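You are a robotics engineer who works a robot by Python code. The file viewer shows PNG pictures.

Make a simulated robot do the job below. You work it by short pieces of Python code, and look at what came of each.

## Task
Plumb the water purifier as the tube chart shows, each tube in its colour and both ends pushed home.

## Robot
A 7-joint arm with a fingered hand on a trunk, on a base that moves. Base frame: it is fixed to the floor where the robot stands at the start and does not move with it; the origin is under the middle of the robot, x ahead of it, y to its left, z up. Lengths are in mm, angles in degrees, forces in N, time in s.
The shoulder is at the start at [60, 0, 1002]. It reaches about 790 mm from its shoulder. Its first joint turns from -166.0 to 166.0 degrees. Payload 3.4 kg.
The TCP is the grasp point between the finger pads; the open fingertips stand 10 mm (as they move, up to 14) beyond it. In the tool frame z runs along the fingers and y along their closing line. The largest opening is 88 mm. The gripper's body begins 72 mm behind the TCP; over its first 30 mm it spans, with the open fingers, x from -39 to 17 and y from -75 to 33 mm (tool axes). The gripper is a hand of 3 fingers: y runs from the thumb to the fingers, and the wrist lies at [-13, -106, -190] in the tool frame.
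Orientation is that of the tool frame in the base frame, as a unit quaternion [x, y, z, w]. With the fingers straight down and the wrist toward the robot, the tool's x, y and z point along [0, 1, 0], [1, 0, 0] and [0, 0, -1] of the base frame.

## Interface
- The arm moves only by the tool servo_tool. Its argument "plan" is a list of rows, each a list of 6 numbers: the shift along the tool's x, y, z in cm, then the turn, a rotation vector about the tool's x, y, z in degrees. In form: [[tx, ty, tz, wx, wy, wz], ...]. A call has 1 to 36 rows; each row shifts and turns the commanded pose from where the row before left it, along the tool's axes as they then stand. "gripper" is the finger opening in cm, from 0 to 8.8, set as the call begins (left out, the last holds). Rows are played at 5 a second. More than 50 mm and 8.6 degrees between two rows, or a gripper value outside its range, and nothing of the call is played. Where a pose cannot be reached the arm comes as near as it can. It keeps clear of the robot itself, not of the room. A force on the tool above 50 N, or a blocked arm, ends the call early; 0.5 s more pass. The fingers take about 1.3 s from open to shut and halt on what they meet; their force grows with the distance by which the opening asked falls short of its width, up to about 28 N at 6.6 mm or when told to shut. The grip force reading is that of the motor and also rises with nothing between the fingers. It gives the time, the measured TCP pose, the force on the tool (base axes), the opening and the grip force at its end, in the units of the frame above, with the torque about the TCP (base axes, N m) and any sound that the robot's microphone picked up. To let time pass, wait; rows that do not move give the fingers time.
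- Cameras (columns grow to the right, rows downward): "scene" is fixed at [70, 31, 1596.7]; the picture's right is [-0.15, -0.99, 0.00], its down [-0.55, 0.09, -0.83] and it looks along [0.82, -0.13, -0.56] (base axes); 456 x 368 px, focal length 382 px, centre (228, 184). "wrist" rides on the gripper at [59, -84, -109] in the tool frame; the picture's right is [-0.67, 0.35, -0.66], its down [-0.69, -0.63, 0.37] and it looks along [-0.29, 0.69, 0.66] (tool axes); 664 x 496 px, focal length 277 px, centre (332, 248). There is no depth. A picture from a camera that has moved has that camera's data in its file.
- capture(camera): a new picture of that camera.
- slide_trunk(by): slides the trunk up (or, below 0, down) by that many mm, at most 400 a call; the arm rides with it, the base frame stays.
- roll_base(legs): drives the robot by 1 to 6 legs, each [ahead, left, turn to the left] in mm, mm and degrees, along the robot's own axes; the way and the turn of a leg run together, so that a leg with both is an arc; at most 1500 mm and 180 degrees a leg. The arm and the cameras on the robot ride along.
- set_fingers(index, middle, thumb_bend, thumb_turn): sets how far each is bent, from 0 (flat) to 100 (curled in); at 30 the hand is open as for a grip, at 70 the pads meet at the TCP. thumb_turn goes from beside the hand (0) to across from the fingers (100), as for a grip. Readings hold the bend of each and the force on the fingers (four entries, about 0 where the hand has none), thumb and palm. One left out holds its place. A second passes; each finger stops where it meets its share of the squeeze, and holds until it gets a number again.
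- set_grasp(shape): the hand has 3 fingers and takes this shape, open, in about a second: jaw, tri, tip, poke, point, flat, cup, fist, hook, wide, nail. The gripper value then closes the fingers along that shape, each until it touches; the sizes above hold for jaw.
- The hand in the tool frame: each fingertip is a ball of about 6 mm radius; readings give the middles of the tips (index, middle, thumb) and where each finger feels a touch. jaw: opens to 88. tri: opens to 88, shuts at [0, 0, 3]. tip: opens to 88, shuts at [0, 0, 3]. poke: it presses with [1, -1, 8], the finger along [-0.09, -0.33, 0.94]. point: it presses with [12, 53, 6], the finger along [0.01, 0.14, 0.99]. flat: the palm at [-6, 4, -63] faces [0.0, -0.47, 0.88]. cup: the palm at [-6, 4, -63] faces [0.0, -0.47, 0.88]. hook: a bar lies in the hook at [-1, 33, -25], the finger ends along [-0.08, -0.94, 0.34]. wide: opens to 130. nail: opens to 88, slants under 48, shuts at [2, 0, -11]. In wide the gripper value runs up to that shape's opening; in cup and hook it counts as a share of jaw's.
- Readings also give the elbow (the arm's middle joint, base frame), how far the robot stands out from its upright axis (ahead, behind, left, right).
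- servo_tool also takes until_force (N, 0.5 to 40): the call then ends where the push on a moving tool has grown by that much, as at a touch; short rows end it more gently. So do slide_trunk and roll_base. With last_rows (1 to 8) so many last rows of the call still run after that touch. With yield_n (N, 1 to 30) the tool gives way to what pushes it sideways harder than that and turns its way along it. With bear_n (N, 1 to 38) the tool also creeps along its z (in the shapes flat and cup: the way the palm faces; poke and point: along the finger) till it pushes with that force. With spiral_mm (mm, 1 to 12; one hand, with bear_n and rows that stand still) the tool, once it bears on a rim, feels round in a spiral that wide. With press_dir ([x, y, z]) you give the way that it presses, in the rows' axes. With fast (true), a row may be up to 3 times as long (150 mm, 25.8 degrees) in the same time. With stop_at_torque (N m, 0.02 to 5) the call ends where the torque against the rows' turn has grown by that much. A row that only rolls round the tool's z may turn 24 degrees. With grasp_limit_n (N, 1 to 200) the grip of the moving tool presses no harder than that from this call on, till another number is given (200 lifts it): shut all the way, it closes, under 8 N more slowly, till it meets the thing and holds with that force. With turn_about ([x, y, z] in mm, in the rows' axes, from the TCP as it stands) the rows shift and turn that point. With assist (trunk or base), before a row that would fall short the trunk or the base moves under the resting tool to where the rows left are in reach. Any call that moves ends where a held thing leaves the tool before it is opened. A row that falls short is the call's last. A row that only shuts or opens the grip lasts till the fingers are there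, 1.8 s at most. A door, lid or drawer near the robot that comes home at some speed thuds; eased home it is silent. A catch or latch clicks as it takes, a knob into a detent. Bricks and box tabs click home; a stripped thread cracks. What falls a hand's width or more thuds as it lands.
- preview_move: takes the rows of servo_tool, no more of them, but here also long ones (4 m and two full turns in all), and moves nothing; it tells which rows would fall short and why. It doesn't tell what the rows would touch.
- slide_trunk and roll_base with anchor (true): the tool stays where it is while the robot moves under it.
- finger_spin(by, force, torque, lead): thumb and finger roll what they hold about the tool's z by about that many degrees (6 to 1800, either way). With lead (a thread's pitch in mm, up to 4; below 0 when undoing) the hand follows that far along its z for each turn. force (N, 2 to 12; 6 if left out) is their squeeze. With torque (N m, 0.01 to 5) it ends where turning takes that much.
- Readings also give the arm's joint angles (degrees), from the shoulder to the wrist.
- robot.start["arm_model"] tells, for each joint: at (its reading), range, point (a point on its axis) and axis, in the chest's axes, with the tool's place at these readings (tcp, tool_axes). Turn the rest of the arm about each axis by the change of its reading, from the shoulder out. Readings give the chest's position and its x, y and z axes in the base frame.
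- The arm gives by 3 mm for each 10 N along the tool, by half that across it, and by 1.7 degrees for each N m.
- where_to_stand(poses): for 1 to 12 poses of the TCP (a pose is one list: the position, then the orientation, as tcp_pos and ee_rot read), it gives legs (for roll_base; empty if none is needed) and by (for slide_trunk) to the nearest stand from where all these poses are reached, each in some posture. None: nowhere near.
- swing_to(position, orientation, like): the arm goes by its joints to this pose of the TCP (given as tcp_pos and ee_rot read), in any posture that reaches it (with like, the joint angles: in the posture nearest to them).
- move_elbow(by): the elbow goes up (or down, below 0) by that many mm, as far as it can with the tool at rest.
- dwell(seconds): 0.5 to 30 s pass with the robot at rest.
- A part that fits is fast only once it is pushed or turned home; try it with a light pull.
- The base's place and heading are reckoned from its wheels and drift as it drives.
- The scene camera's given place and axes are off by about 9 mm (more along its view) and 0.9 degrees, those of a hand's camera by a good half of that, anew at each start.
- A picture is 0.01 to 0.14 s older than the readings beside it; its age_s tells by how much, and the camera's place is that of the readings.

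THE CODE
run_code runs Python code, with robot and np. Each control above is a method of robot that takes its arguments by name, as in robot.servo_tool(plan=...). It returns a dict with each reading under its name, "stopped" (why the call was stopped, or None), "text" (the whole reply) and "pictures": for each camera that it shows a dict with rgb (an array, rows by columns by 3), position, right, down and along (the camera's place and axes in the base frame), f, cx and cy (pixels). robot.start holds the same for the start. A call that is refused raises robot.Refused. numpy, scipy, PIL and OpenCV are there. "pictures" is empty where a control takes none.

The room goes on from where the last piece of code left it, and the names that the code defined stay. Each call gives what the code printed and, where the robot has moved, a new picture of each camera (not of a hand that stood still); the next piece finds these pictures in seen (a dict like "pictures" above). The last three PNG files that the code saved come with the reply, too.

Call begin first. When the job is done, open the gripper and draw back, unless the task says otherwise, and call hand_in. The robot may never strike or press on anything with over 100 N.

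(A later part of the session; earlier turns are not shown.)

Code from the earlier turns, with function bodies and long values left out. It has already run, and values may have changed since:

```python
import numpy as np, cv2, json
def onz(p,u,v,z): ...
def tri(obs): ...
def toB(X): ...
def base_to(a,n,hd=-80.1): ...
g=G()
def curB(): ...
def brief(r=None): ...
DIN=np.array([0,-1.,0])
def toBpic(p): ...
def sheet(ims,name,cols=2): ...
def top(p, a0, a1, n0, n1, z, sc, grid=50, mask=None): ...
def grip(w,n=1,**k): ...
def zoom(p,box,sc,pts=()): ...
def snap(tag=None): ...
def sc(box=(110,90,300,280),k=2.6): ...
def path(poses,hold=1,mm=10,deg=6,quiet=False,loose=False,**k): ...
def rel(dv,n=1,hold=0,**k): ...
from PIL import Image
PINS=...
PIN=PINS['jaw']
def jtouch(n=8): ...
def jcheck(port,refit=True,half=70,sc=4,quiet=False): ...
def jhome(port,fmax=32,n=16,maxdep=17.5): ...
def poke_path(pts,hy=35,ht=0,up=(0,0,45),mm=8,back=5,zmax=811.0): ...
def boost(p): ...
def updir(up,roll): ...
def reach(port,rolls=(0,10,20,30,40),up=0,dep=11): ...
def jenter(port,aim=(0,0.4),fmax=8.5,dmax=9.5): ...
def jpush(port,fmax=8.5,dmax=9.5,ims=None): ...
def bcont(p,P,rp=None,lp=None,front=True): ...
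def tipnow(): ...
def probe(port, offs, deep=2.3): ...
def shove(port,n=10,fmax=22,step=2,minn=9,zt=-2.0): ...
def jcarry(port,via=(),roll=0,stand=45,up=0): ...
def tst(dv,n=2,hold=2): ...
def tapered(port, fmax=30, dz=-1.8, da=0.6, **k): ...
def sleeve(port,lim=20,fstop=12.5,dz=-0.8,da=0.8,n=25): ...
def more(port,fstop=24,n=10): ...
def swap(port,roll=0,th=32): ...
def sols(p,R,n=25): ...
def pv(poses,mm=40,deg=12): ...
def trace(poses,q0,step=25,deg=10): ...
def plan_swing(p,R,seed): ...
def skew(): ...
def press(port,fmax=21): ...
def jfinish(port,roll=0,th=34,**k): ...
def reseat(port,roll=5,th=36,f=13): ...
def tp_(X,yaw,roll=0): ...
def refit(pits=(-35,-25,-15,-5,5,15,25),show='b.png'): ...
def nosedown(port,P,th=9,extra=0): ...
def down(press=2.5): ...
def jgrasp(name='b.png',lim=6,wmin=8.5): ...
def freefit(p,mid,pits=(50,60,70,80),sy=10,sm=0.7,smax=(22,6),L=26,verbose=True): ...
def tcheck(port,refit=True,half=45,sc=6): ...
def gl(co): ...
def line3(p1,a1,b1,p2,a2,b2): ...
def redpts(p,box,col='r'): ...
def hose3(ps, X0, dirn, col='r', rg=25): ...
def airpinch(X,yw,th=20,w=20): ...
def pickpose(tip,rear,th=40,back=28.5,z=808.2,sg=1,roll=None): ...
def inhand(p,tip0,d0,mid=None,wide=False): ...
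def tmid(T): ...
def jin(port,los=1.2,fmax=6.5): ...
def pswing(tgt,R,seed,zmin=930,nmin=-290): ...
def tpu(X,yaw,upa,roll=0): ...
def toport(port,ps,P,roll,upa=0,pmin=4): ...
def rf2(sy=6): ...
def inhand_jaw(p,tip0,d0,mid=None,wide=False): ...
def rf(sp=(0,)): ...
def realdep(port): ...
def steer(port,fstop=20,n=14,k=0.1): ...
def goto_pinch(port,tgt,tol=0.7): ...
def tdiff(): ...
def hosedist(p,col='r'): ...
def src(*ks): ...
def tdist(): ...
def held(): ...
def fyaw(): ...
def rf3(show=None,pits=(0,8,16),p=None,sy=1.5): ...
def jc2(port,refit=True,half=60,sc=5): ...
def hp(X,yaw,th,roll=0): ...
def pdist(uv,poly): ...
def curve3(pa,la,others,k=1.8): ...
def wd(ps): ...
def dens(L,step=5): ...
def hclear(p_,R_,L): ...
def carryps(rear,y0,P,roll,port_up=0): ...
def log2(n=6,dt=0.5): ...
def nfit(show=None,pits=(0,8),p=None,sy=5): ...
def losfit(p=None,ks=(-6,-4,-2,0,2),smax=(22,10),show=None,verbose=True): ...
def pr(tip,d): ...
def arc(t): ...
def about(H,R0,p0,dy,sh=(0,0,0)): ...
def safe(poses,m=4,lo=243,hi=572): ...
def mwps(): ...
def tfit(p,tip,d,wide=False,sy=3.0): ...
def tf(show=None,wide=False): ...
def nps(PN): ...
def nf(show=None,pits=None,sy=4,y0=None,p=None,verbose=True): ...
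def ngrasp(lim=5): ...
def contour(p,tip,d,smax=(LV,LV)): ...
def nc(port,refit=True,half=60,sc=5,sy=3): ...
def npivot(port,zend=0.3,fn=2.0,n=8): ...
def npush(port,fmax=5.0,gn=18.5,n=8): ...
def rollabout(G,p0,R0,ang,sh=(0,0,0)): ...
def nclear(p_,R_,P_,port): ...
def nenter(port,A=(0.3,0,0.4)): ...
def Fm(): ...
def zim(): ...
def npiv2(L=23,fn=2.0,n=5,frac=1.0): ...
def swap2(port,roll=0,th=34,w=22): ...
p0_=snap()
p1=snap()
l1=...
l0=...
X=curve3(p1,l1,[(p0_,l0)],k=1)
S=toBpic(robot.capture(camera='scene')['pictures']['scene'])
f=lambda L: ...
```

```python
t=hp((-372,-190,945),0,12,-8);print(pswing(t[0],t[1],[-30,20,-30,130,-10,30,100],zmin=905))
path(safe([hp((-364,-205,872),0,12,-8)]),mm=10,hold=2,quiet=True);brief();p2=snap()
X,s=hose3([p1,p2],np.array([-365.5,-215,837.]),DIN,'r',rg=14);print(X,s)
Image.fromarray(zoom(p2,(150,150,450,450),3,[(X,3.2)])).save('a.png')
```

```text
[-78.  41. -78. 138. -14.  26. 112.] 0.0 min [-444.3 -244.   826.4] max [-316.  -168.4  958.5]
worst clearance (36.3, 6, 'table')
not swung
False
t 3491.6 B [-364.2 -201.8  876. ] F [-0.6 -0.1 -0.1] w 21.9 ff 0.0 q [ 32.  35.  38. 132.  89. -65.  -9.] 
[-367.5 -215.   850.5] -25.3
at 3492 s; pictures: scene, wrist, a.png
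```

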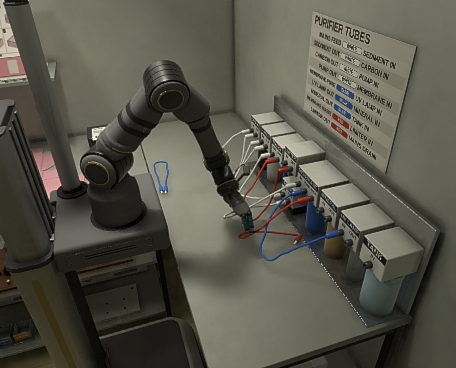

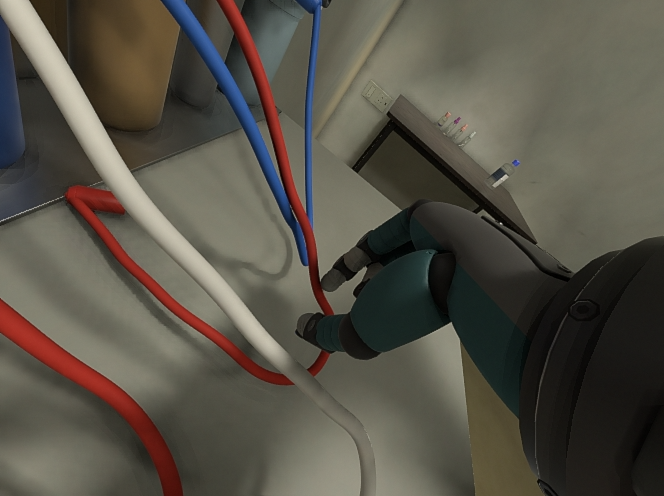

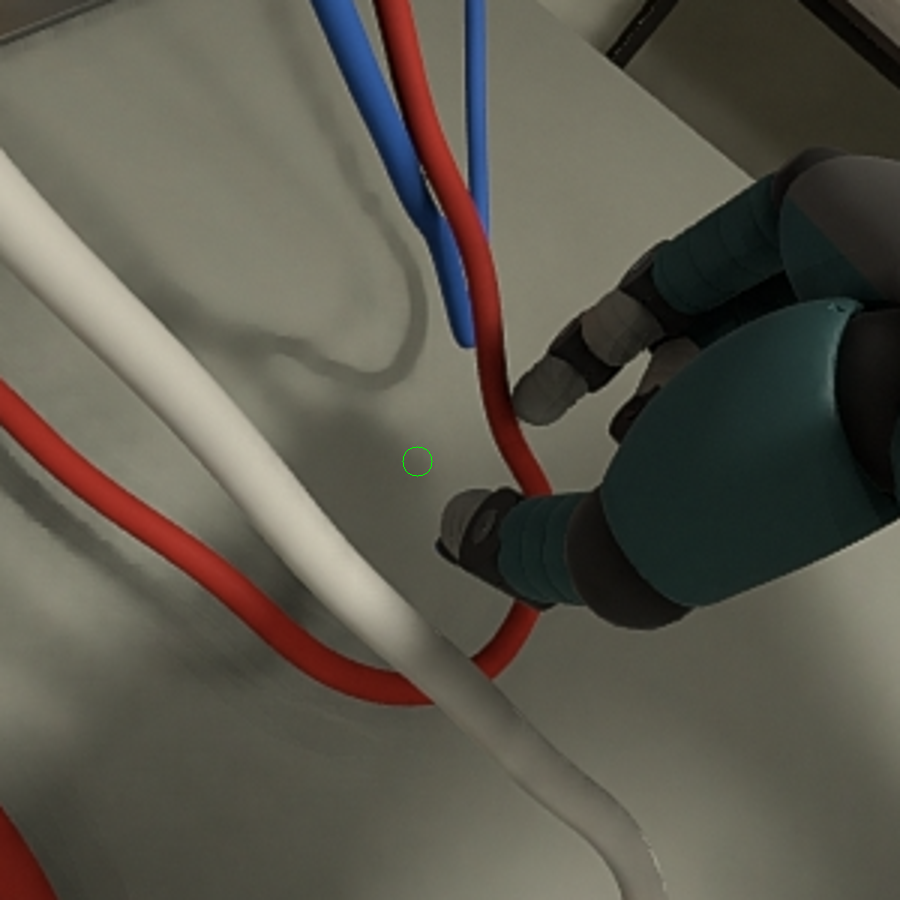

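```python
path(safe([hp((-372,-195,925),0,12,-8)]),mm=12,hold=4,quiet=True);p2=snap()
path(safe([hp((-425,-195,940),0,12,0)]),mm=15,hold=2,quiet=True);p3=snap();brief()
for n_ in (-280,-250,-220,-200):
    X,s=hose3([p2,p3],np.array([-358,n_,828.]),DIN,'r',rg=26);print(X,s)
Image.fromarray(p2['rgb']).save('a.png');Image.fromarray(sc((215,180,335,290),7)).save('b.png')
```

```text
t 3496.0 B [-425.4 -197.   944.2] F [ 0.6 -0.   0.1] w 21.9 ff 0.0 q [ 50.  13.  40. 134. 105. -43. -37.] 
[-361. -280.  823.] 8.8
[-363.5 -250.   823.5] 8.6
[-367.5 -220.   825. ] 8.2
[-370.  -200.   821.5] 8.4
at 3499 s; pictures: scene, wrist, a.png, b.png
```

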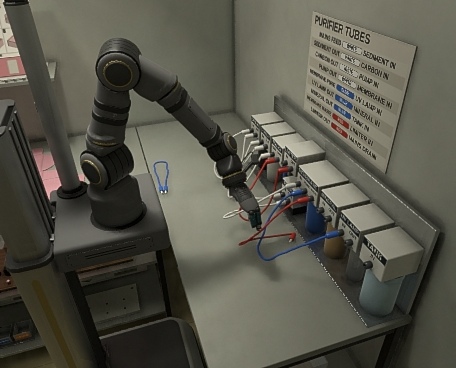

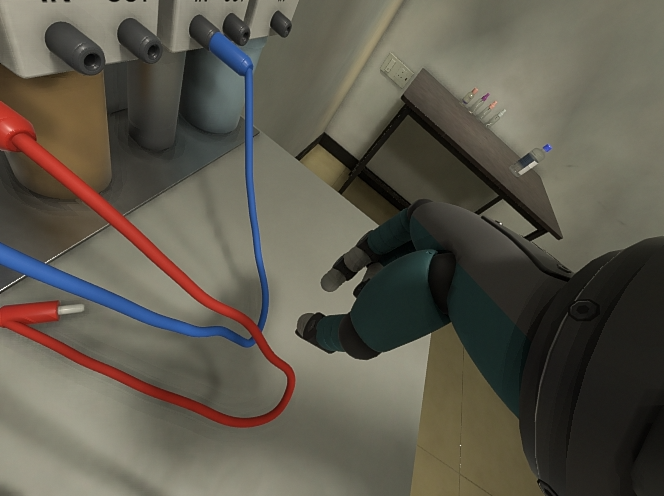

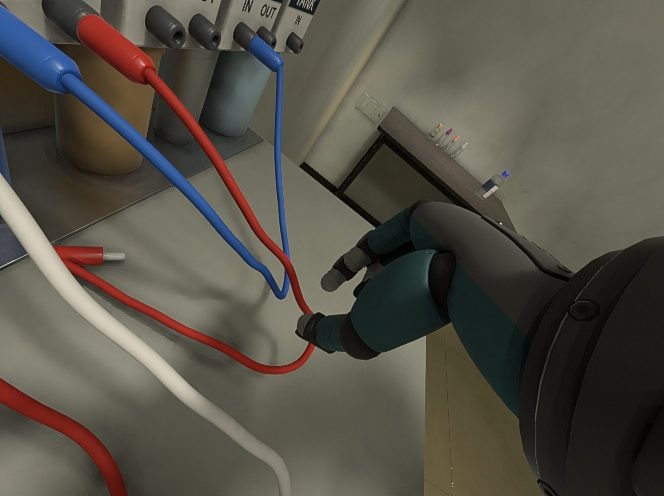

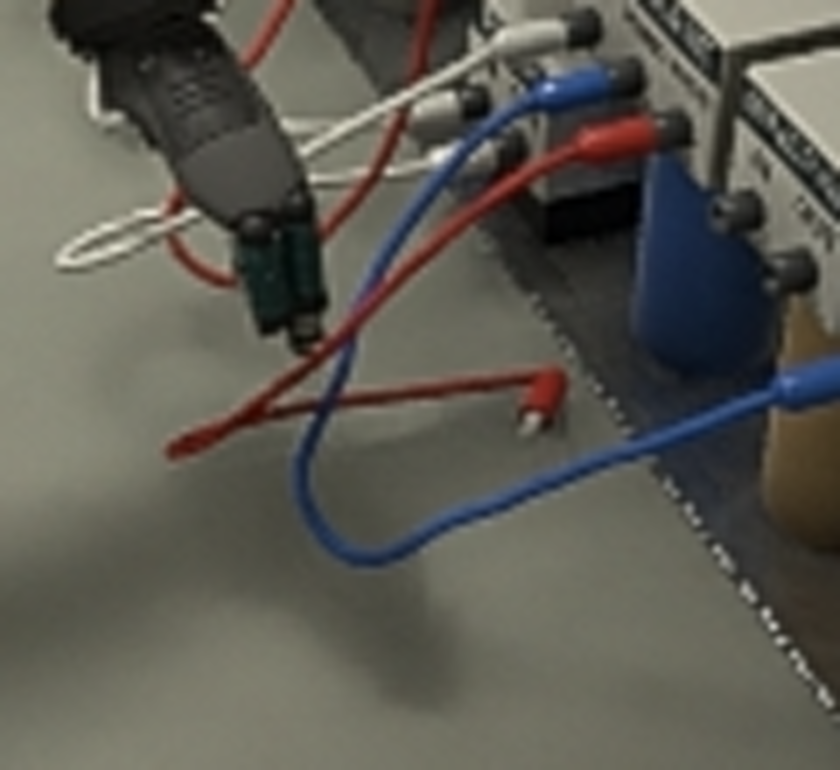

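```python
grip(18,1)
path(safe([hp((-358,-210,945),0,14,-8),hp((-356,-216,880),0,14,-8),hp((-359,-223,845),0,14,-8)]),mm=10,hold=2,quiet=True);brief();p4=snap()
X=np.array([-366,-228,825.]);Image.fromarray(zoom(p4,(150,150,450,450),3,[(X,3.2),(X+[3,-22,-1],3.2),(X+[5,-52,-2],3.2)])).save('a.png')
```

```text
t 3503.3 B [-359.  -220.7  848.4] F [ 1.3 -0.7  0. ] w 16.1 ff 0.1 q [ 28.  42.  34. 128.  84. -66.  -4.]
at 3503 s; pictures: scene, wrist, a.png
```

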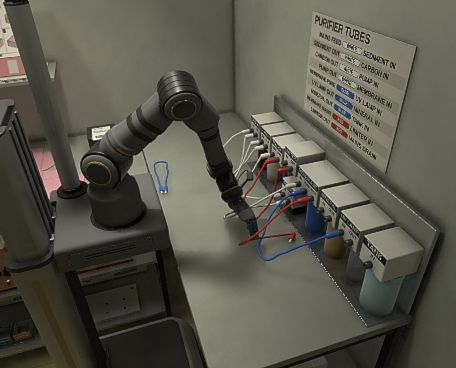

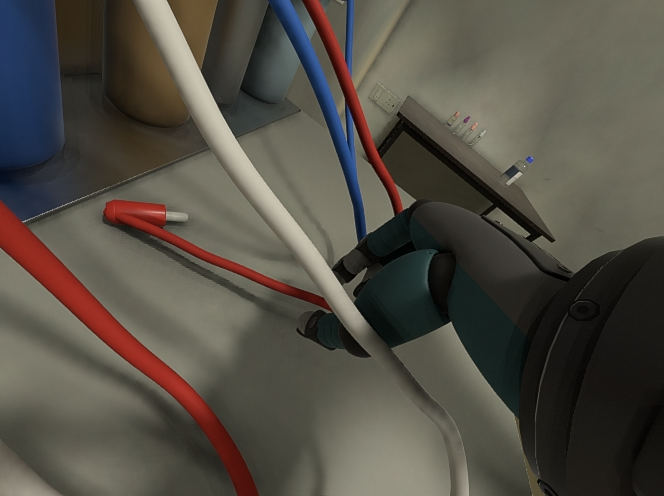

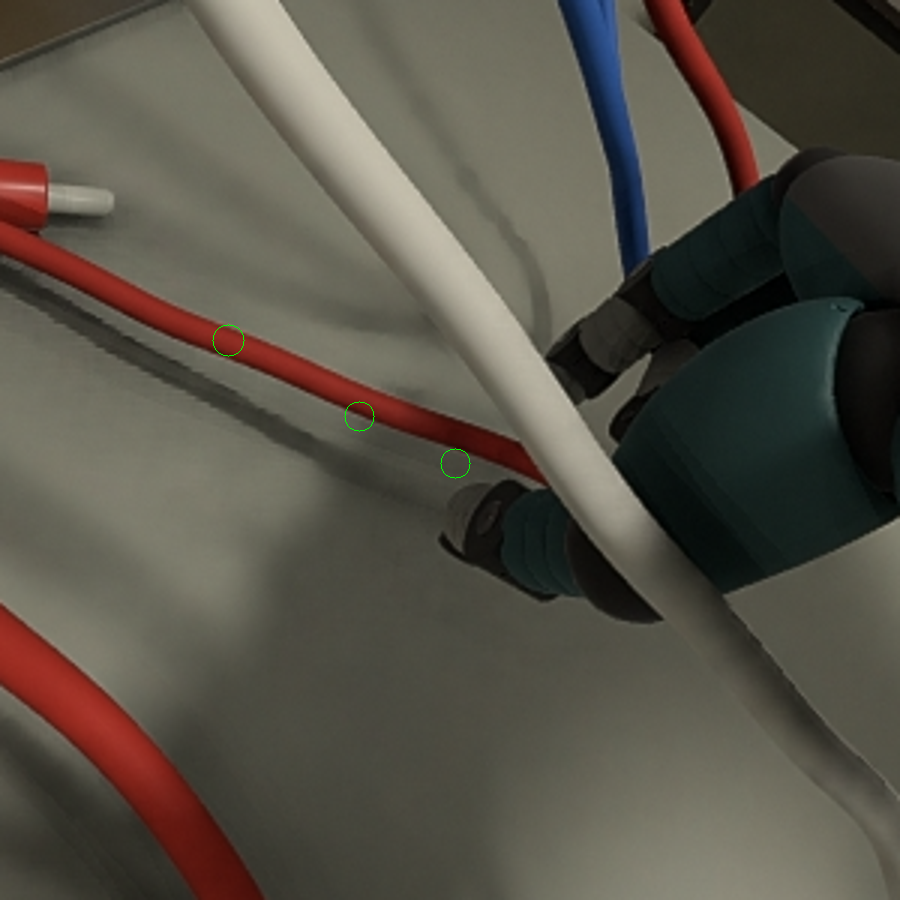

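```python
path(safe([hp((-373,-228,826),0,14,-8)]),mm=5,hold=2,quiet=True);brief();p5=snap()
X=curB()[0]+curB()[1]@PIN;Image.fromarray(zoom(p5,(200,200,420,380),4,[(X,3.2),(X+[3,-22,-1],3.2),(X+[5,-52,-2],3.2)])).save('a.png');Image.fromarray(sc((225,205,305,265),10)).save('b.png')
```

```text
t 3505.0 B [-373.3 -227.1  827.3] F [-0.2 -1.5  0.8] w 16.1 ff 0.1 q [ 28.  47.  31. 125.  79. -65.  -3.]
at 3505 s; pictures: scene, wrist, a.png, b.png
```

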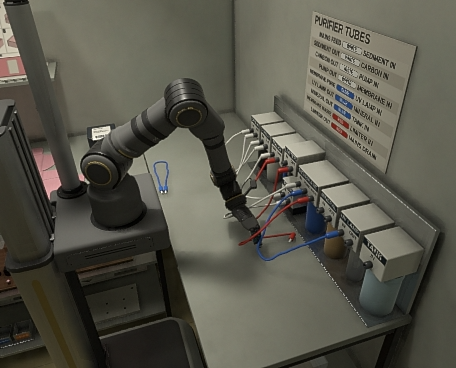

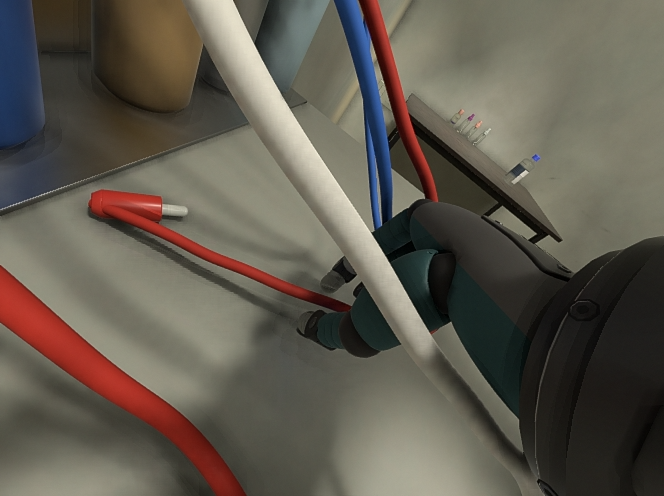

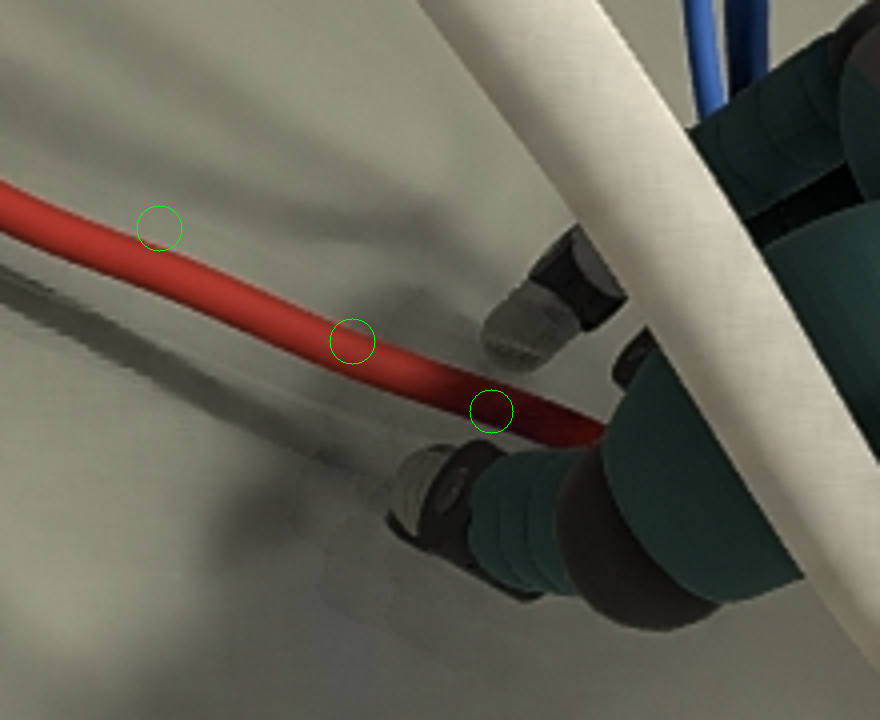

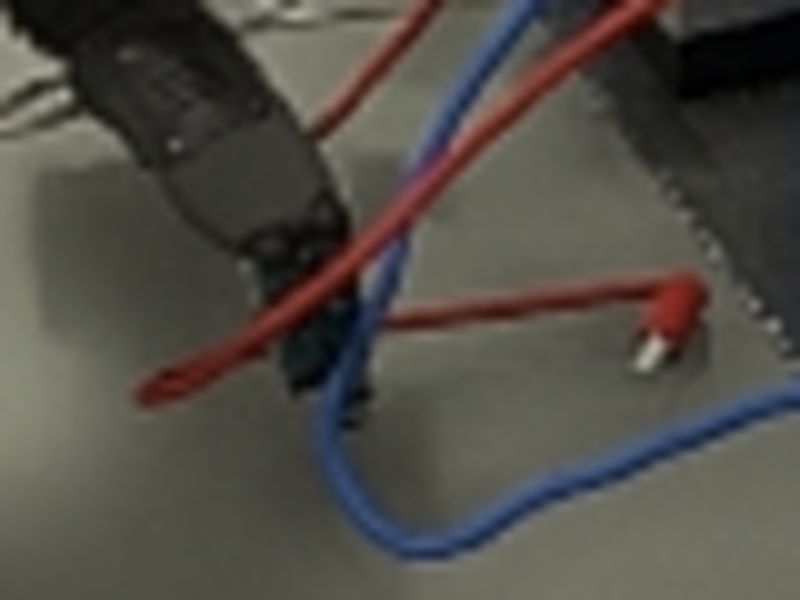

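```python
grip(0,3,grasp_limit_n=7);print(tdist(),g.r['fingertips']);p5=snap()
X=curB()[0]+curB()[1]@PIN;Image.fromarray(zoom(p5,(200,200,420,380),4,[(X,3.2)])).save('a.png')
```

```text
6.2 [[4.0, 1.7, 2.7], [-6.5, -3.4, -45.5], [2.4, -4.5, 3.8]]
at 3507 s; pictures: scene, wrist, a.png
```

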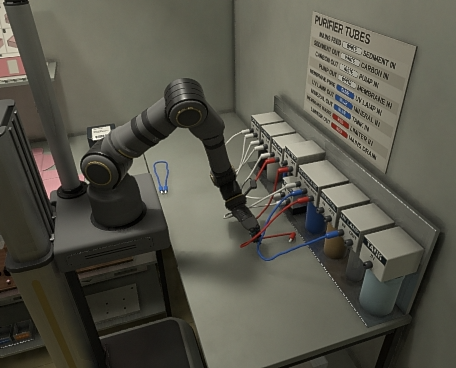

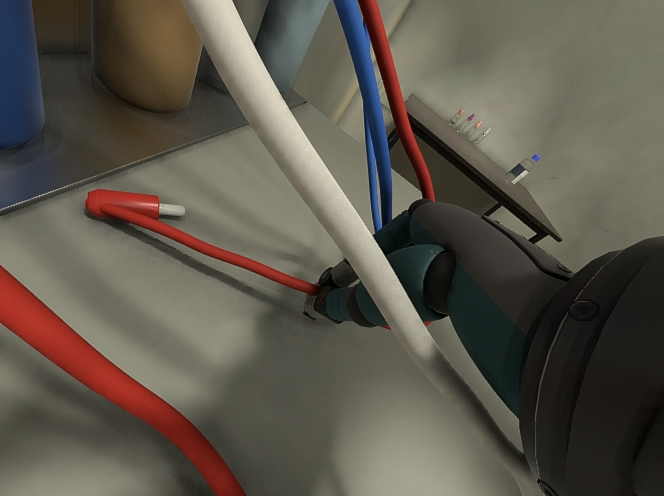

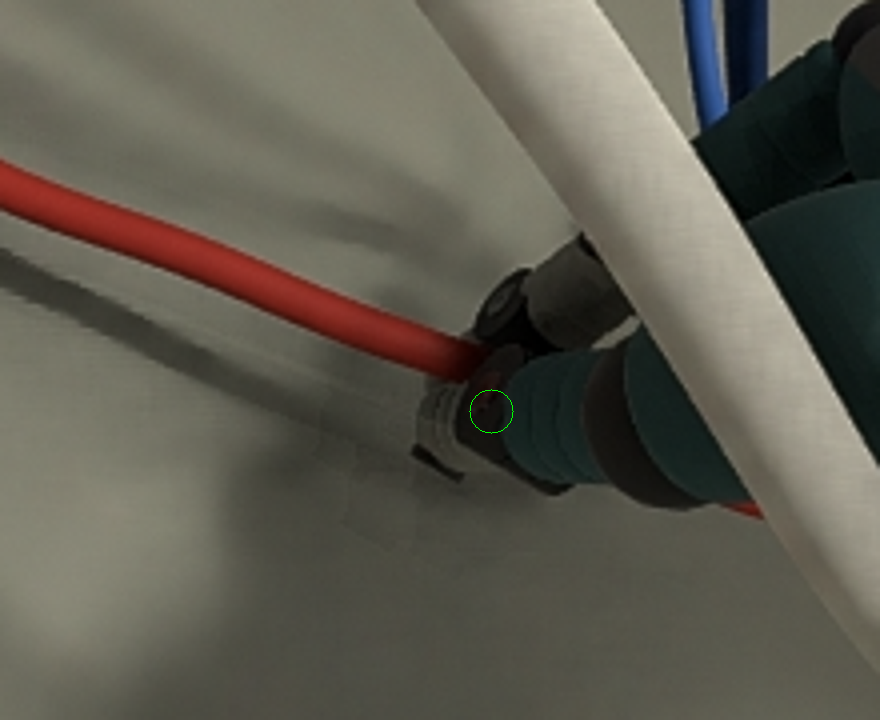

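```python
grip(16,2,grasp_limit_n=200);R=curB()[1];rel(-R[:,2]*7.5,2,1)
grip(0,3,grasp_limit_n=7);print(tdist(),g.r['fingertips']);p5=snap()
X=curB()[0]+curB()[1]@PIN;Image.fromarray(zoom(p5,(200,200,420,380),4,[(X,3.2)])).save('a.png');print(X)
ps=[hp((-385,-200,825),-30,8,-5),hp((-395,-175,814),-65,4,0),hp((-400,-160,811),-100,2,0),hp((-400,-155,811),-125,0,0)];print(wd(ps));pv(ps,30,8)
```

```text
12.3 [[3.9, 6.9, 5.2], [-7.2, -2.9, -44.7], [2.1, -5.4, 4.2]]
[-372.4 -225.5  834.1]
[377, 413, 438, 440]
every row is in reach
fingertips at the last pose, as now bent (base frame): [[851.0, -94.0, 808.0], [857.0, -107.0, 862.0], [847.0, -105.0, 809.0]]
at 3512 s; pictures: scene, wrist, a.png
```

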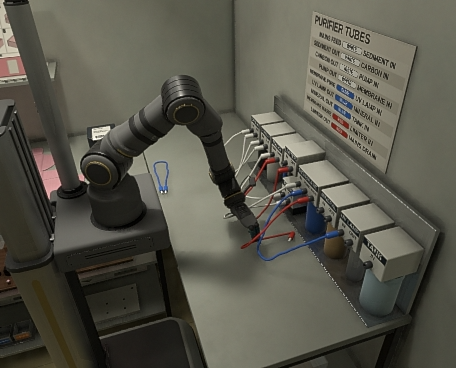

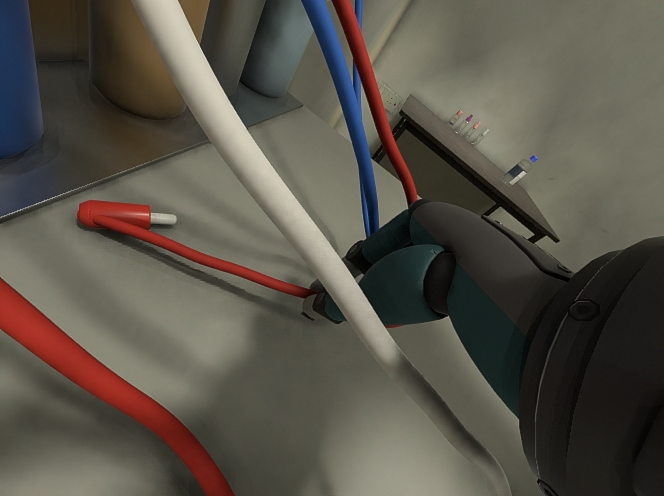

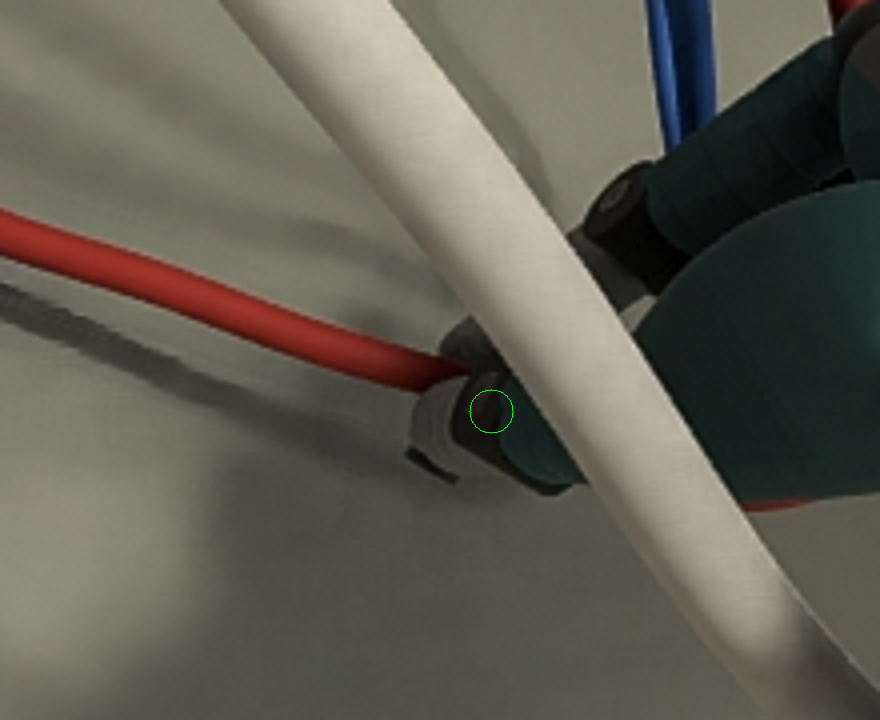

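```python
ps=[hp((-392,-205,824),25,6,-3),hp((-415,-185,814),60,2,2),hp((-438,-160,811),95,0,3),hp((-445,-148,810),118,0,3)];print(wd(ps));pv(ps,30,8)
path(safe(ps,0),mm=8,deg=5,hold=1,quiet=True);brief();print(tdist())
p=snap();Image.fromarray(top(p,-480,-240,-280,-40,807.7,3.5,20)).save('a.png')
```

```text
[283, 274, 299, 330]
every row is in reach
fingertips at the last pose, as now bent (base frame): [[813.0, -107.0, 807.0], [801.0, -109.0, 861.0], [804.0, -98.0, 808.0]]
t 3518.2 B [-443.6 -147.9  811.3] F [ 0.2 -0.7 -0.2] w 0.1 ff 6.9 q [103.  62.  55. 124. -44.  18. -52.] 
11.7
at 3518 s; pictures: scene, wrist, a.png
```

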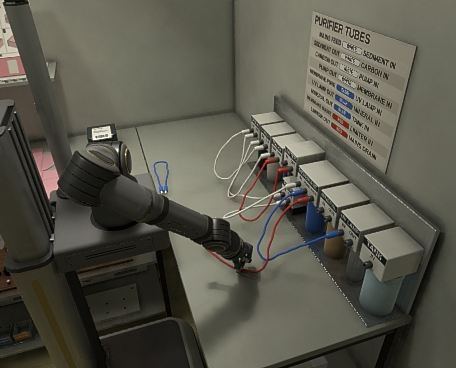

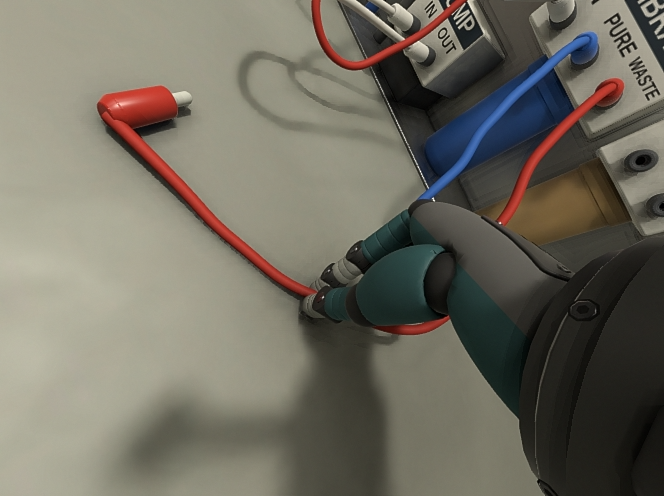

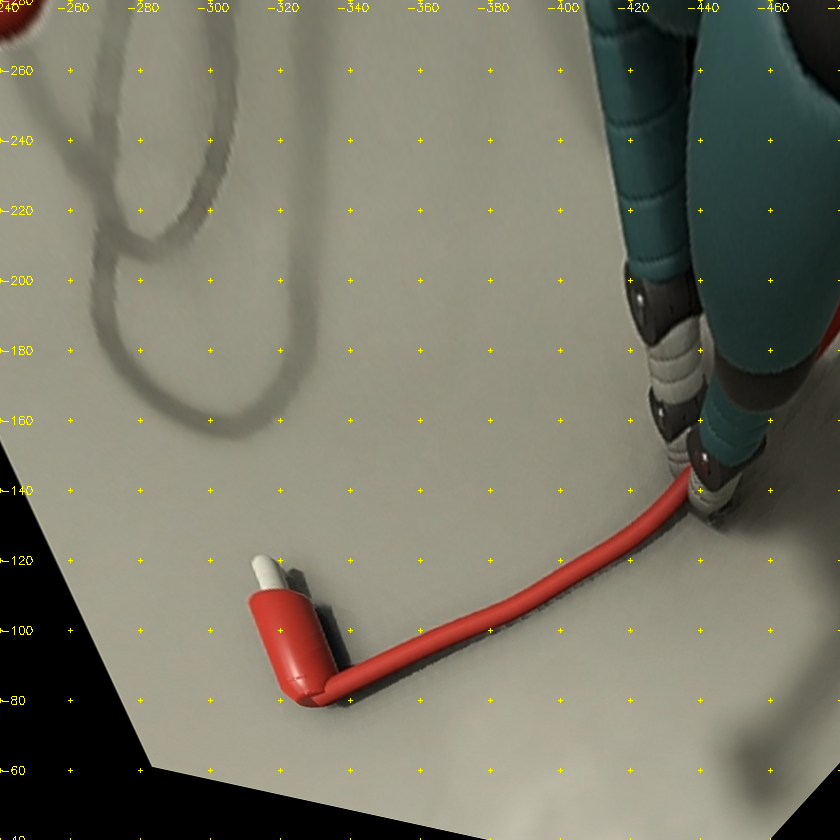

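```python
path(safe([hp((-450,-168,808),115,0,2)],0),mm=5,deg=4,hold=1,quiet=True)
grip(20,3,grasp_limit_n=200);p=snap();im0=top(p,-480,-240,-280,-40,807.7,3,20)
rel([0,10,40],3,4);p=snap();sheet([im0,top(p,-480,-240,-280,-40,807.7,3,20)],'a.png',2)
```

```text
at 3524 s; pictures: scene, wrist, a.png
```

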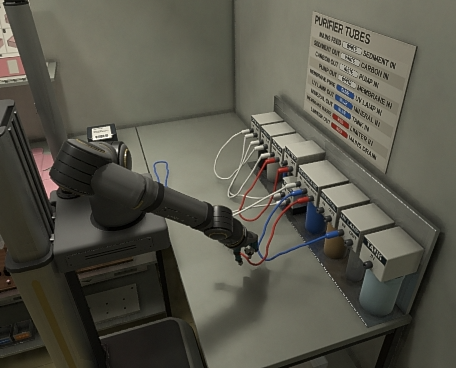

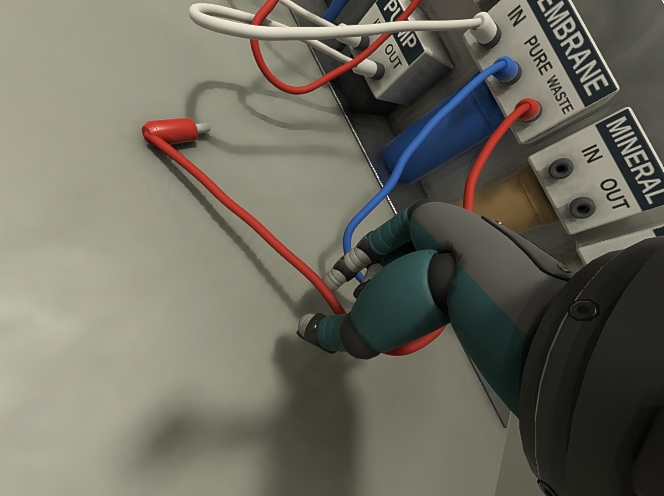

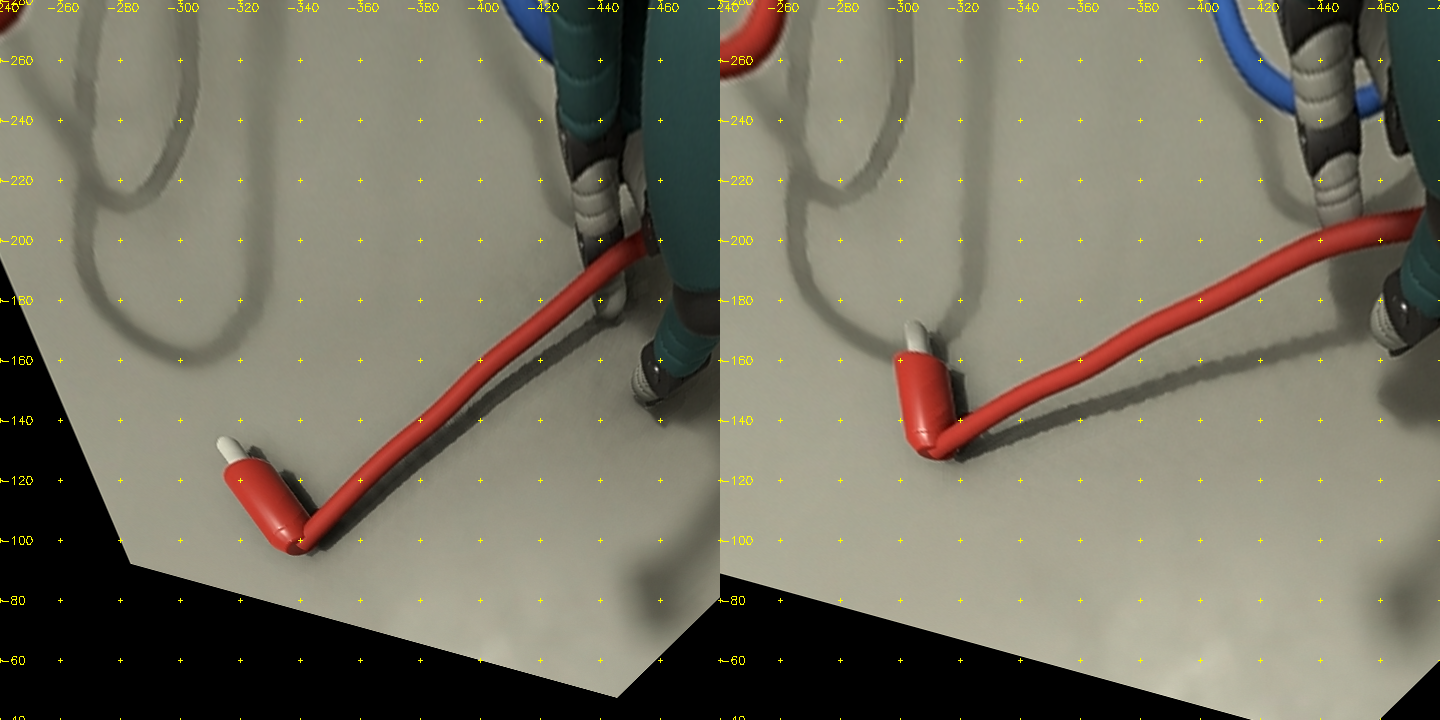

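```python
grip(26,1)
path(safe([hp((-448,-150,825),115,3,2),hp((-435,-128,811),115,3,2)],0),mm=6,hold=1,quiet=True)
r=g.r;leg=base_to(-265,295);print(leg);g.r=robot.roll_base(legs=[leg],anchor=True);print(g.r['stopped'],toB(g.r['chest position']));brief()
p=snap();Image.fromarray(top(p,-480,-240,-240,0,807.7,3.5,20)).save('a.png')
```

```text
[-100.29120559204725, -3.003297767829263, -0.09999999999999432]
None [-265.3  296.5 1110.1]
t 3530.1 B [-434.7 -130.2  812.5] F [ 0.2 -0.   0.5] w 24.7 ff 0.0 q [ 86.  64.  53. 111. -39.  19. -44.]
at 3530 s; pictures: scene, wrist, a.png
```

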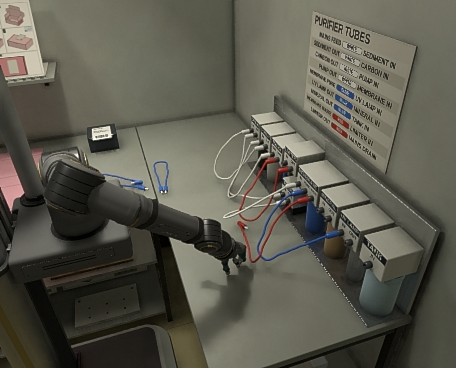

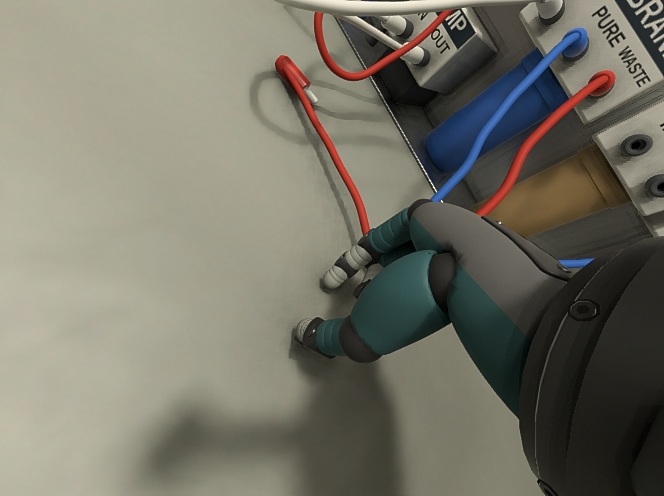

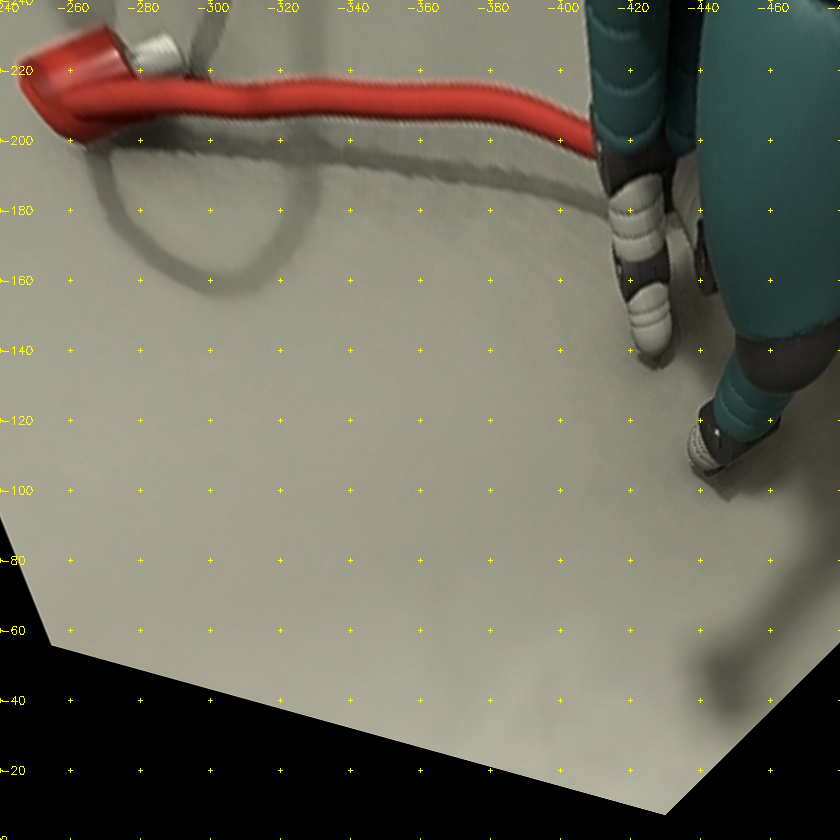

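```python
path(safe([hp((-425,-105,850),110,3,2),hp((-400,-130,900),95,5,0)],0),mm=15,hold=2,quiet=True);p1=snap()
path(safe([hp((-400,-215,935),90,5,0)],0),mm=15,hold=2,quiet=True);p2=snap();brief()
for a_ in (-320,-345,-370,-400):
    X,s=hose3([p1,p2],np.array([a_,-200,822.]),np.array([1.,0,0]),'r',rg=24);print(X,s)
Image.fromarray(p1['rgb']).save('a.png');Image.fromarray(sc((215,180,335,290),7)).save('b.png')
```

```text
t 3534.4 B [-400.3 -217.5  939.3] F [ 0.6 -0.4 -0.3] w 24.7 ff 0.1 q [ 67.  36.  49. 110. -20.  13. -12.] 
[-320.  -208.5  809. ] 6.2
[-345.  -205.   812.5] 6.2
[-370.  -201.   814.5] 6.4
[-400.  -194.   814.5] 6.0
at 3534 s; pictures: scene, wrist, a.png, b.png
```

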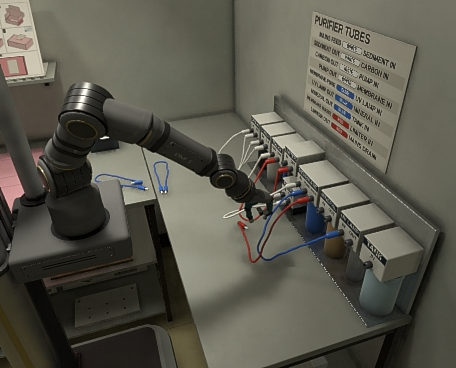

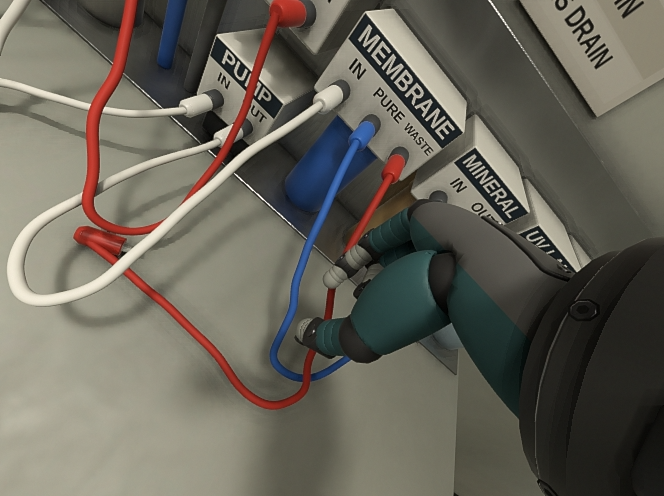

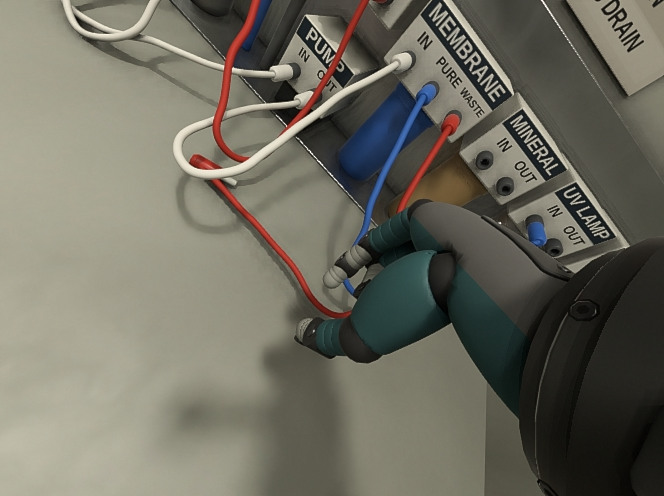

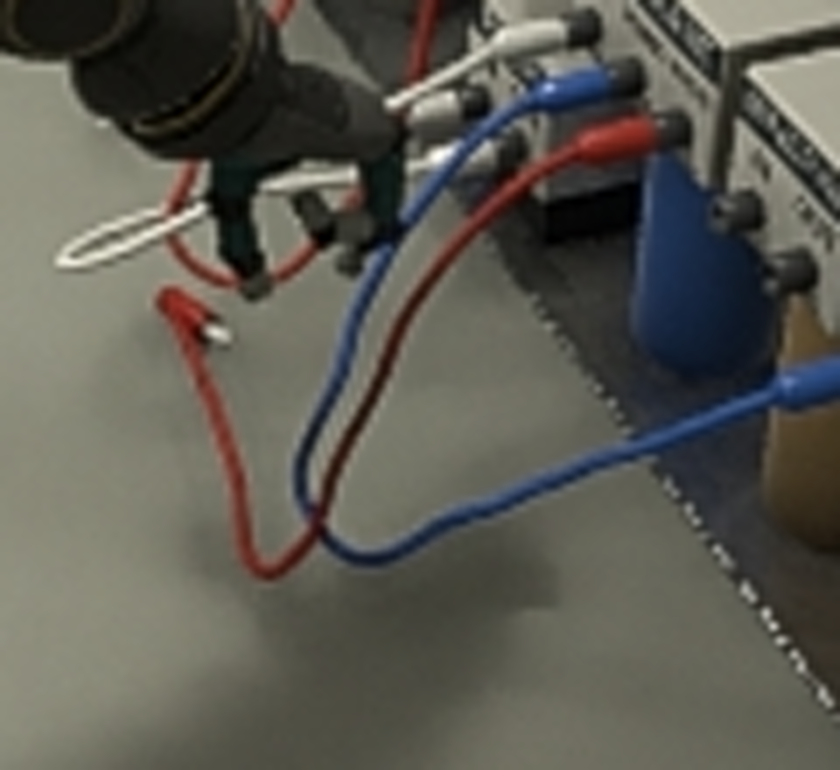

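```python
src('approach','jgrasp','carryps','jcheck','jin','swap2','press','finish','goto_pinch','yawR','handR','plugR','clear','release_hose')
print(PINS,PIN,g.tip)
p=snap();sheet([sc((60,60,400,330),2.2),np.asarray(p['rgb'])],'a.png',2)
```

```text
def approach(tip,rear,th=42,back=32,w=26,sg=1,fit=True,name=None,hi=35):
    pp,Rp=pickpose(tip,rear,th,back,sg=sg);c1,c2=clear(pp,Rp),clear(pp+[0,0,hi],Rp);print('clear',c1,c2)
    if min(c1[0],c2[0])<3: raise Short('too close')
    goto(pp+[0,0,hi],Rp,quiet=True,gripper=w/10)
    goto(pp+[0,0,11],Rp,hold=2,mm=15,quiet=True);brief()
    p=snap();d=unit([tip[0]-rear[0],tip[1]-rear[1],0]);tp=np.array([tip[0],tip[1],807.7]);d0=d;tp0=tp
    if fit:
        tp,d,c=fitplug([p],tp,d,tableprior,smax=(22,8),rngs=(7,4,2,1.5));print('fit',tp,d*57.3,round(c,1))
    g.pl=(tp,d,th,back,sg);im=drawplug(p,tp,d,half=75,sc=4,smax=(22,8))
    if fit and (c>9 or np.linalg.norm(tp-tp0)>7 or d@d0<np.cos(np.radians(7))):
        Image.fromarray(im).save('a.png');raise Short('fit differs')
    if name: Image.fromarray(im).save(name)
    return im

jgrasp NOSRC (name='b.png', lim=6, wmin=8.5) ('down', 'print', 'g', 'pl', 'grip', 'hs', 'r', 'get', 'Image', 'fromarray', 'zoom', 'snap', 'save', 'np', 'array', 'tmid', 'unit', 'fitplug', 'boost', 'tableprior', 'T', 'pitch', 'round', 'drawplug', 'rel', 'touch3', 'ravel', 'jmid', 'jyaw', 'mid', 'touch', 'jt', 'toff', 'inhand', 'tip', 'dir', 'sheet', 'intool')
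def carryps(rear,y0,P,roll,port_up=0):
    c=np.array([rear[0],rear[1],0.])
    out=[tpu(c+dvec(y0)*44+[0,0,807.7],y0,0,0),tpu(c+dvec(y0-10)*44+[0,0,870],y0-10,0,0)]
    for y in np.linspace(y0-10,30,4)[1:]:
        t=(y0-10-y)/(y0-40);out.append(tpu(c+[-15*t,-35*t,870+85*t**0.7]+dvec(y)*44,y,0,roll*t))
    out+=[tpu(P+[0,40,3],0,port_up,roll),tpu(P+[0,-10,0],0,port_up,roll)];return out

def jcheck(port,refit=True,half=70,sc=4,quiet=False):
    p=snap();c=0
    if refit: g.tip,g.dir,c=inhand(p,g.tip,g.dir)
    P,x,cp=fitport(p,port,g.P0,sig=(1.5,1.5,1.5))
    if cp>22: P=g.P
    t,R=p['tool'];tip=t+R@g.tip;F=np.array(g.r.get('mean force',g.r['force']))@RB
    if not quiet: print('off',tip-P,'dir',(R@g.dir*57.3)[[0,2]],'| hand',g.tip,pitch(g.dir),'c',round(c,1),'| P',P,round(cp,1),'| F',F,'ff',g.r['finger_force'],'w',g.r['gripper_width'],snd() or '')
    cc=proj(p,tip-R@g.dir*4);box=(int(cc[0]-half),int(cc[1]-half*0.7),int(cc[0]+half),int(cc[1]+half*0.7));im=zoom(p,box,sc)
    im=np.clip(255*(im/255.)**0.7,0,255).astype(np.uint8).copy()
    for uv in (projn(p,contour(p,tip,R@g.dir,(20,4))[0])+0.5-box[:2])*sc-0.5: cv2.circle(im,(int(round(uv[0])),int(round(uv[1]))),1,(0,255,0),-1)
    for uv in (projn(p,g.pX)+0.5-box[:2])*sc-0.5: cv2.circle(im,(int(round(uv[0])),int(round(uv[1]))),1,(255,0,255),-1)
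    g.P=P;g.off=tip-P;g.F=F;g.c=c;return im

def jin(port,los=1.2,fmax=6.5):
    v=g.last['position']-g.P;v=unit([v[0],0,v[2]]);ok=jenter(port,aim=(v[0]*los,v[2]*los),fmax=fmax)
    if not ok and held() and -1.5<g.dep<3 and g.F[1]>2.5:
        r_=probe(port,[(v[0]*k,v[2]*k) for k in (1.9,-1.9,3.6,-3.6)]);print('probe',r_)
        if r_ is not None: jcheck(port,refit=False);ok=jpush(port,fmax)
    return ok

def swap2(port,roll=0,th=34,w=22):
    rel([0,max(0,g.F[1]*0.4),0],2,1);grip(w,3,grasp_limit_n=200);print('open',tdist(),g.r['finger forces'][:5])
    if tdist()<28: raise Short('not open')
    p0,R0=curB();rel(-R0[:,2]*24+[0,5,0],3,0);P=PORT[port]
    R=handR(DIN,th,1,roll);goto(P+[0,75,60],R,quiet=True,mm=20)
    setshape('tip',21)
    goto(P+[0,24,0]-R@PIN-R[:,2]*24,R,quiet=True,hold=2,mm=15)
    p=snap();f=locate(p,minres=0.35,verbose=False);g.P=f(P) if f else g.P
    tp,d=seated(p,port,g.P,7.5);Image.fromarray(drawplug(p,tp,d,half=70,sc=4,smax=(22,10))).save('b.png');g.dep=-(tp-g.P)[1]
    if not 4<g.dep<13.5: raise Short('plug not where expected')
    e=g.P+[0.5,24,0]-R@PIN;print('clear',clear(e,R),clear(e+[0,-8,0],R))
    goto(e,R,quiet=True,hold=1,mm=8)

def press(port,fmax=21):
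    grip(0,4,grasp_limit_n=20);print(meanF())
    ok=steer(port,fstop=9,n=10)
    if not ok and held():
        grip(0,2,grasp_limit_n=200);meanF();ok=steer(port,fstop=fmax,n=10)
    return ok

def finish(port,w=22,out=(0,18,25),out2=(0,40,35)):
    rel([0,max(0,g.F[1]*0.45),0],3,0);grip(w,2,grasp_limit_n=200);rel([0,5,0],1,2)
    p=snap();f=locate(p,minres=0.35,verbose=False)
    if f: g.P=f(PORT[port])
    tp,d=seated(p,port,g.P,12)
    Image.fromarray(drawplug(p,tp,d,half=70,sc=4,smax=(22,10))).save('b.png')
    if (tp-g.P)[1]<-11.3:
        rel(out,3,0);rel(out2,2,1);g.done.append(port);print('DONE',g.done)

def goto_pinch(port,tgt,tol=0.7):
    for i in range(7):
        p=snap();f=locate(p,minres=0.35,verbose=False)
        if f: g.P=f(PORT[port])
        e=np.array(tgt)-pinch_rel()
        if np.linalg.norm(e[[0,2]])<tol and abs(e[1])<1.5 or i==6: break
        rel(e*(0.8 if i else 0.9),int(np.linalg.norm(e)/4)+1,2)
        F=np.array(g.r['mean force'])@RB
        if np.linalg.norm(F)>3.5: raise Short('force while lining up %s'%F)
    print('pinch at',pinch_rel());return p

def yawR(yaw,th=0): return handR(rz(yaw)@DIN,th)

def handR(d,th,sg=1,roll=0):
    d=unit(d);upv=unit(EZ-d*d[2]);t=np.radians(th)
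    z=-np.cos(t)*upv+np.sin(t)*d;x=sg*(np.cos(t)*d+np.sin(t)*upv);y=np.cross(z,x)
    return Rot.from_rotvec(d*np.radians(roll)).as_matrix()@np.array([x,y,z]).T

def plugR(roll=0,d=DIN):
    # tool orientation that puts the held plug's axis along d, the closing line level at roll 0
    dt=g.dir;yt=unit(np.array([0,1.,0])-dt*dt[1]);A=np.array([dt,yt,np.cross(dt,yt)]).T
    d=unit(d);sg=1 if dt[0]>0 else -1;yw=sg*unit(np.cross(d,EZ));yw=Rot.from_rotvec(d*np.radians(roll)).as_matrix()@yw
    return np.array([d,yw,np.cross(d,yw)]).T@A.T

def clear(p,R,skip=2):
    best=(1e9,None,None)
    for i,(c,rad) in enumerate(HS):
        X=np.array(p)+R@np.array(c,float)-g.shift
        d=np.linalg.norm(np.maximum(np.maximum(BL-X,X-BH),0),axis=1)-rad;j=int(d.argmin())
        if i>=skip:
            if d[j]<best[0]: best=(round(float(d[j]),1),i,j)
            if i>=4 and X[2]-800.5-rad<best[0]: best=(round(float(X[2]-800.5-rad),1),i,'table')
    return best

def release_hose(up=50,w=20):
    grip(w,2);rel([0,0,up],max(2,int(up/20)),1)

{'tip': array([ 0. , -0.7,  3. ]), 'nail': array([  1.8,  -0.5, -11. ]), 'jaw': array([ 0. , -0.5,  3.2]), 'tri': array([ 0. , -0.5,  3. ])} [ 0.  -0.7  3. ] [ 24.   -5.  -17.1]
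at 3534 s; pictures: a.png
```

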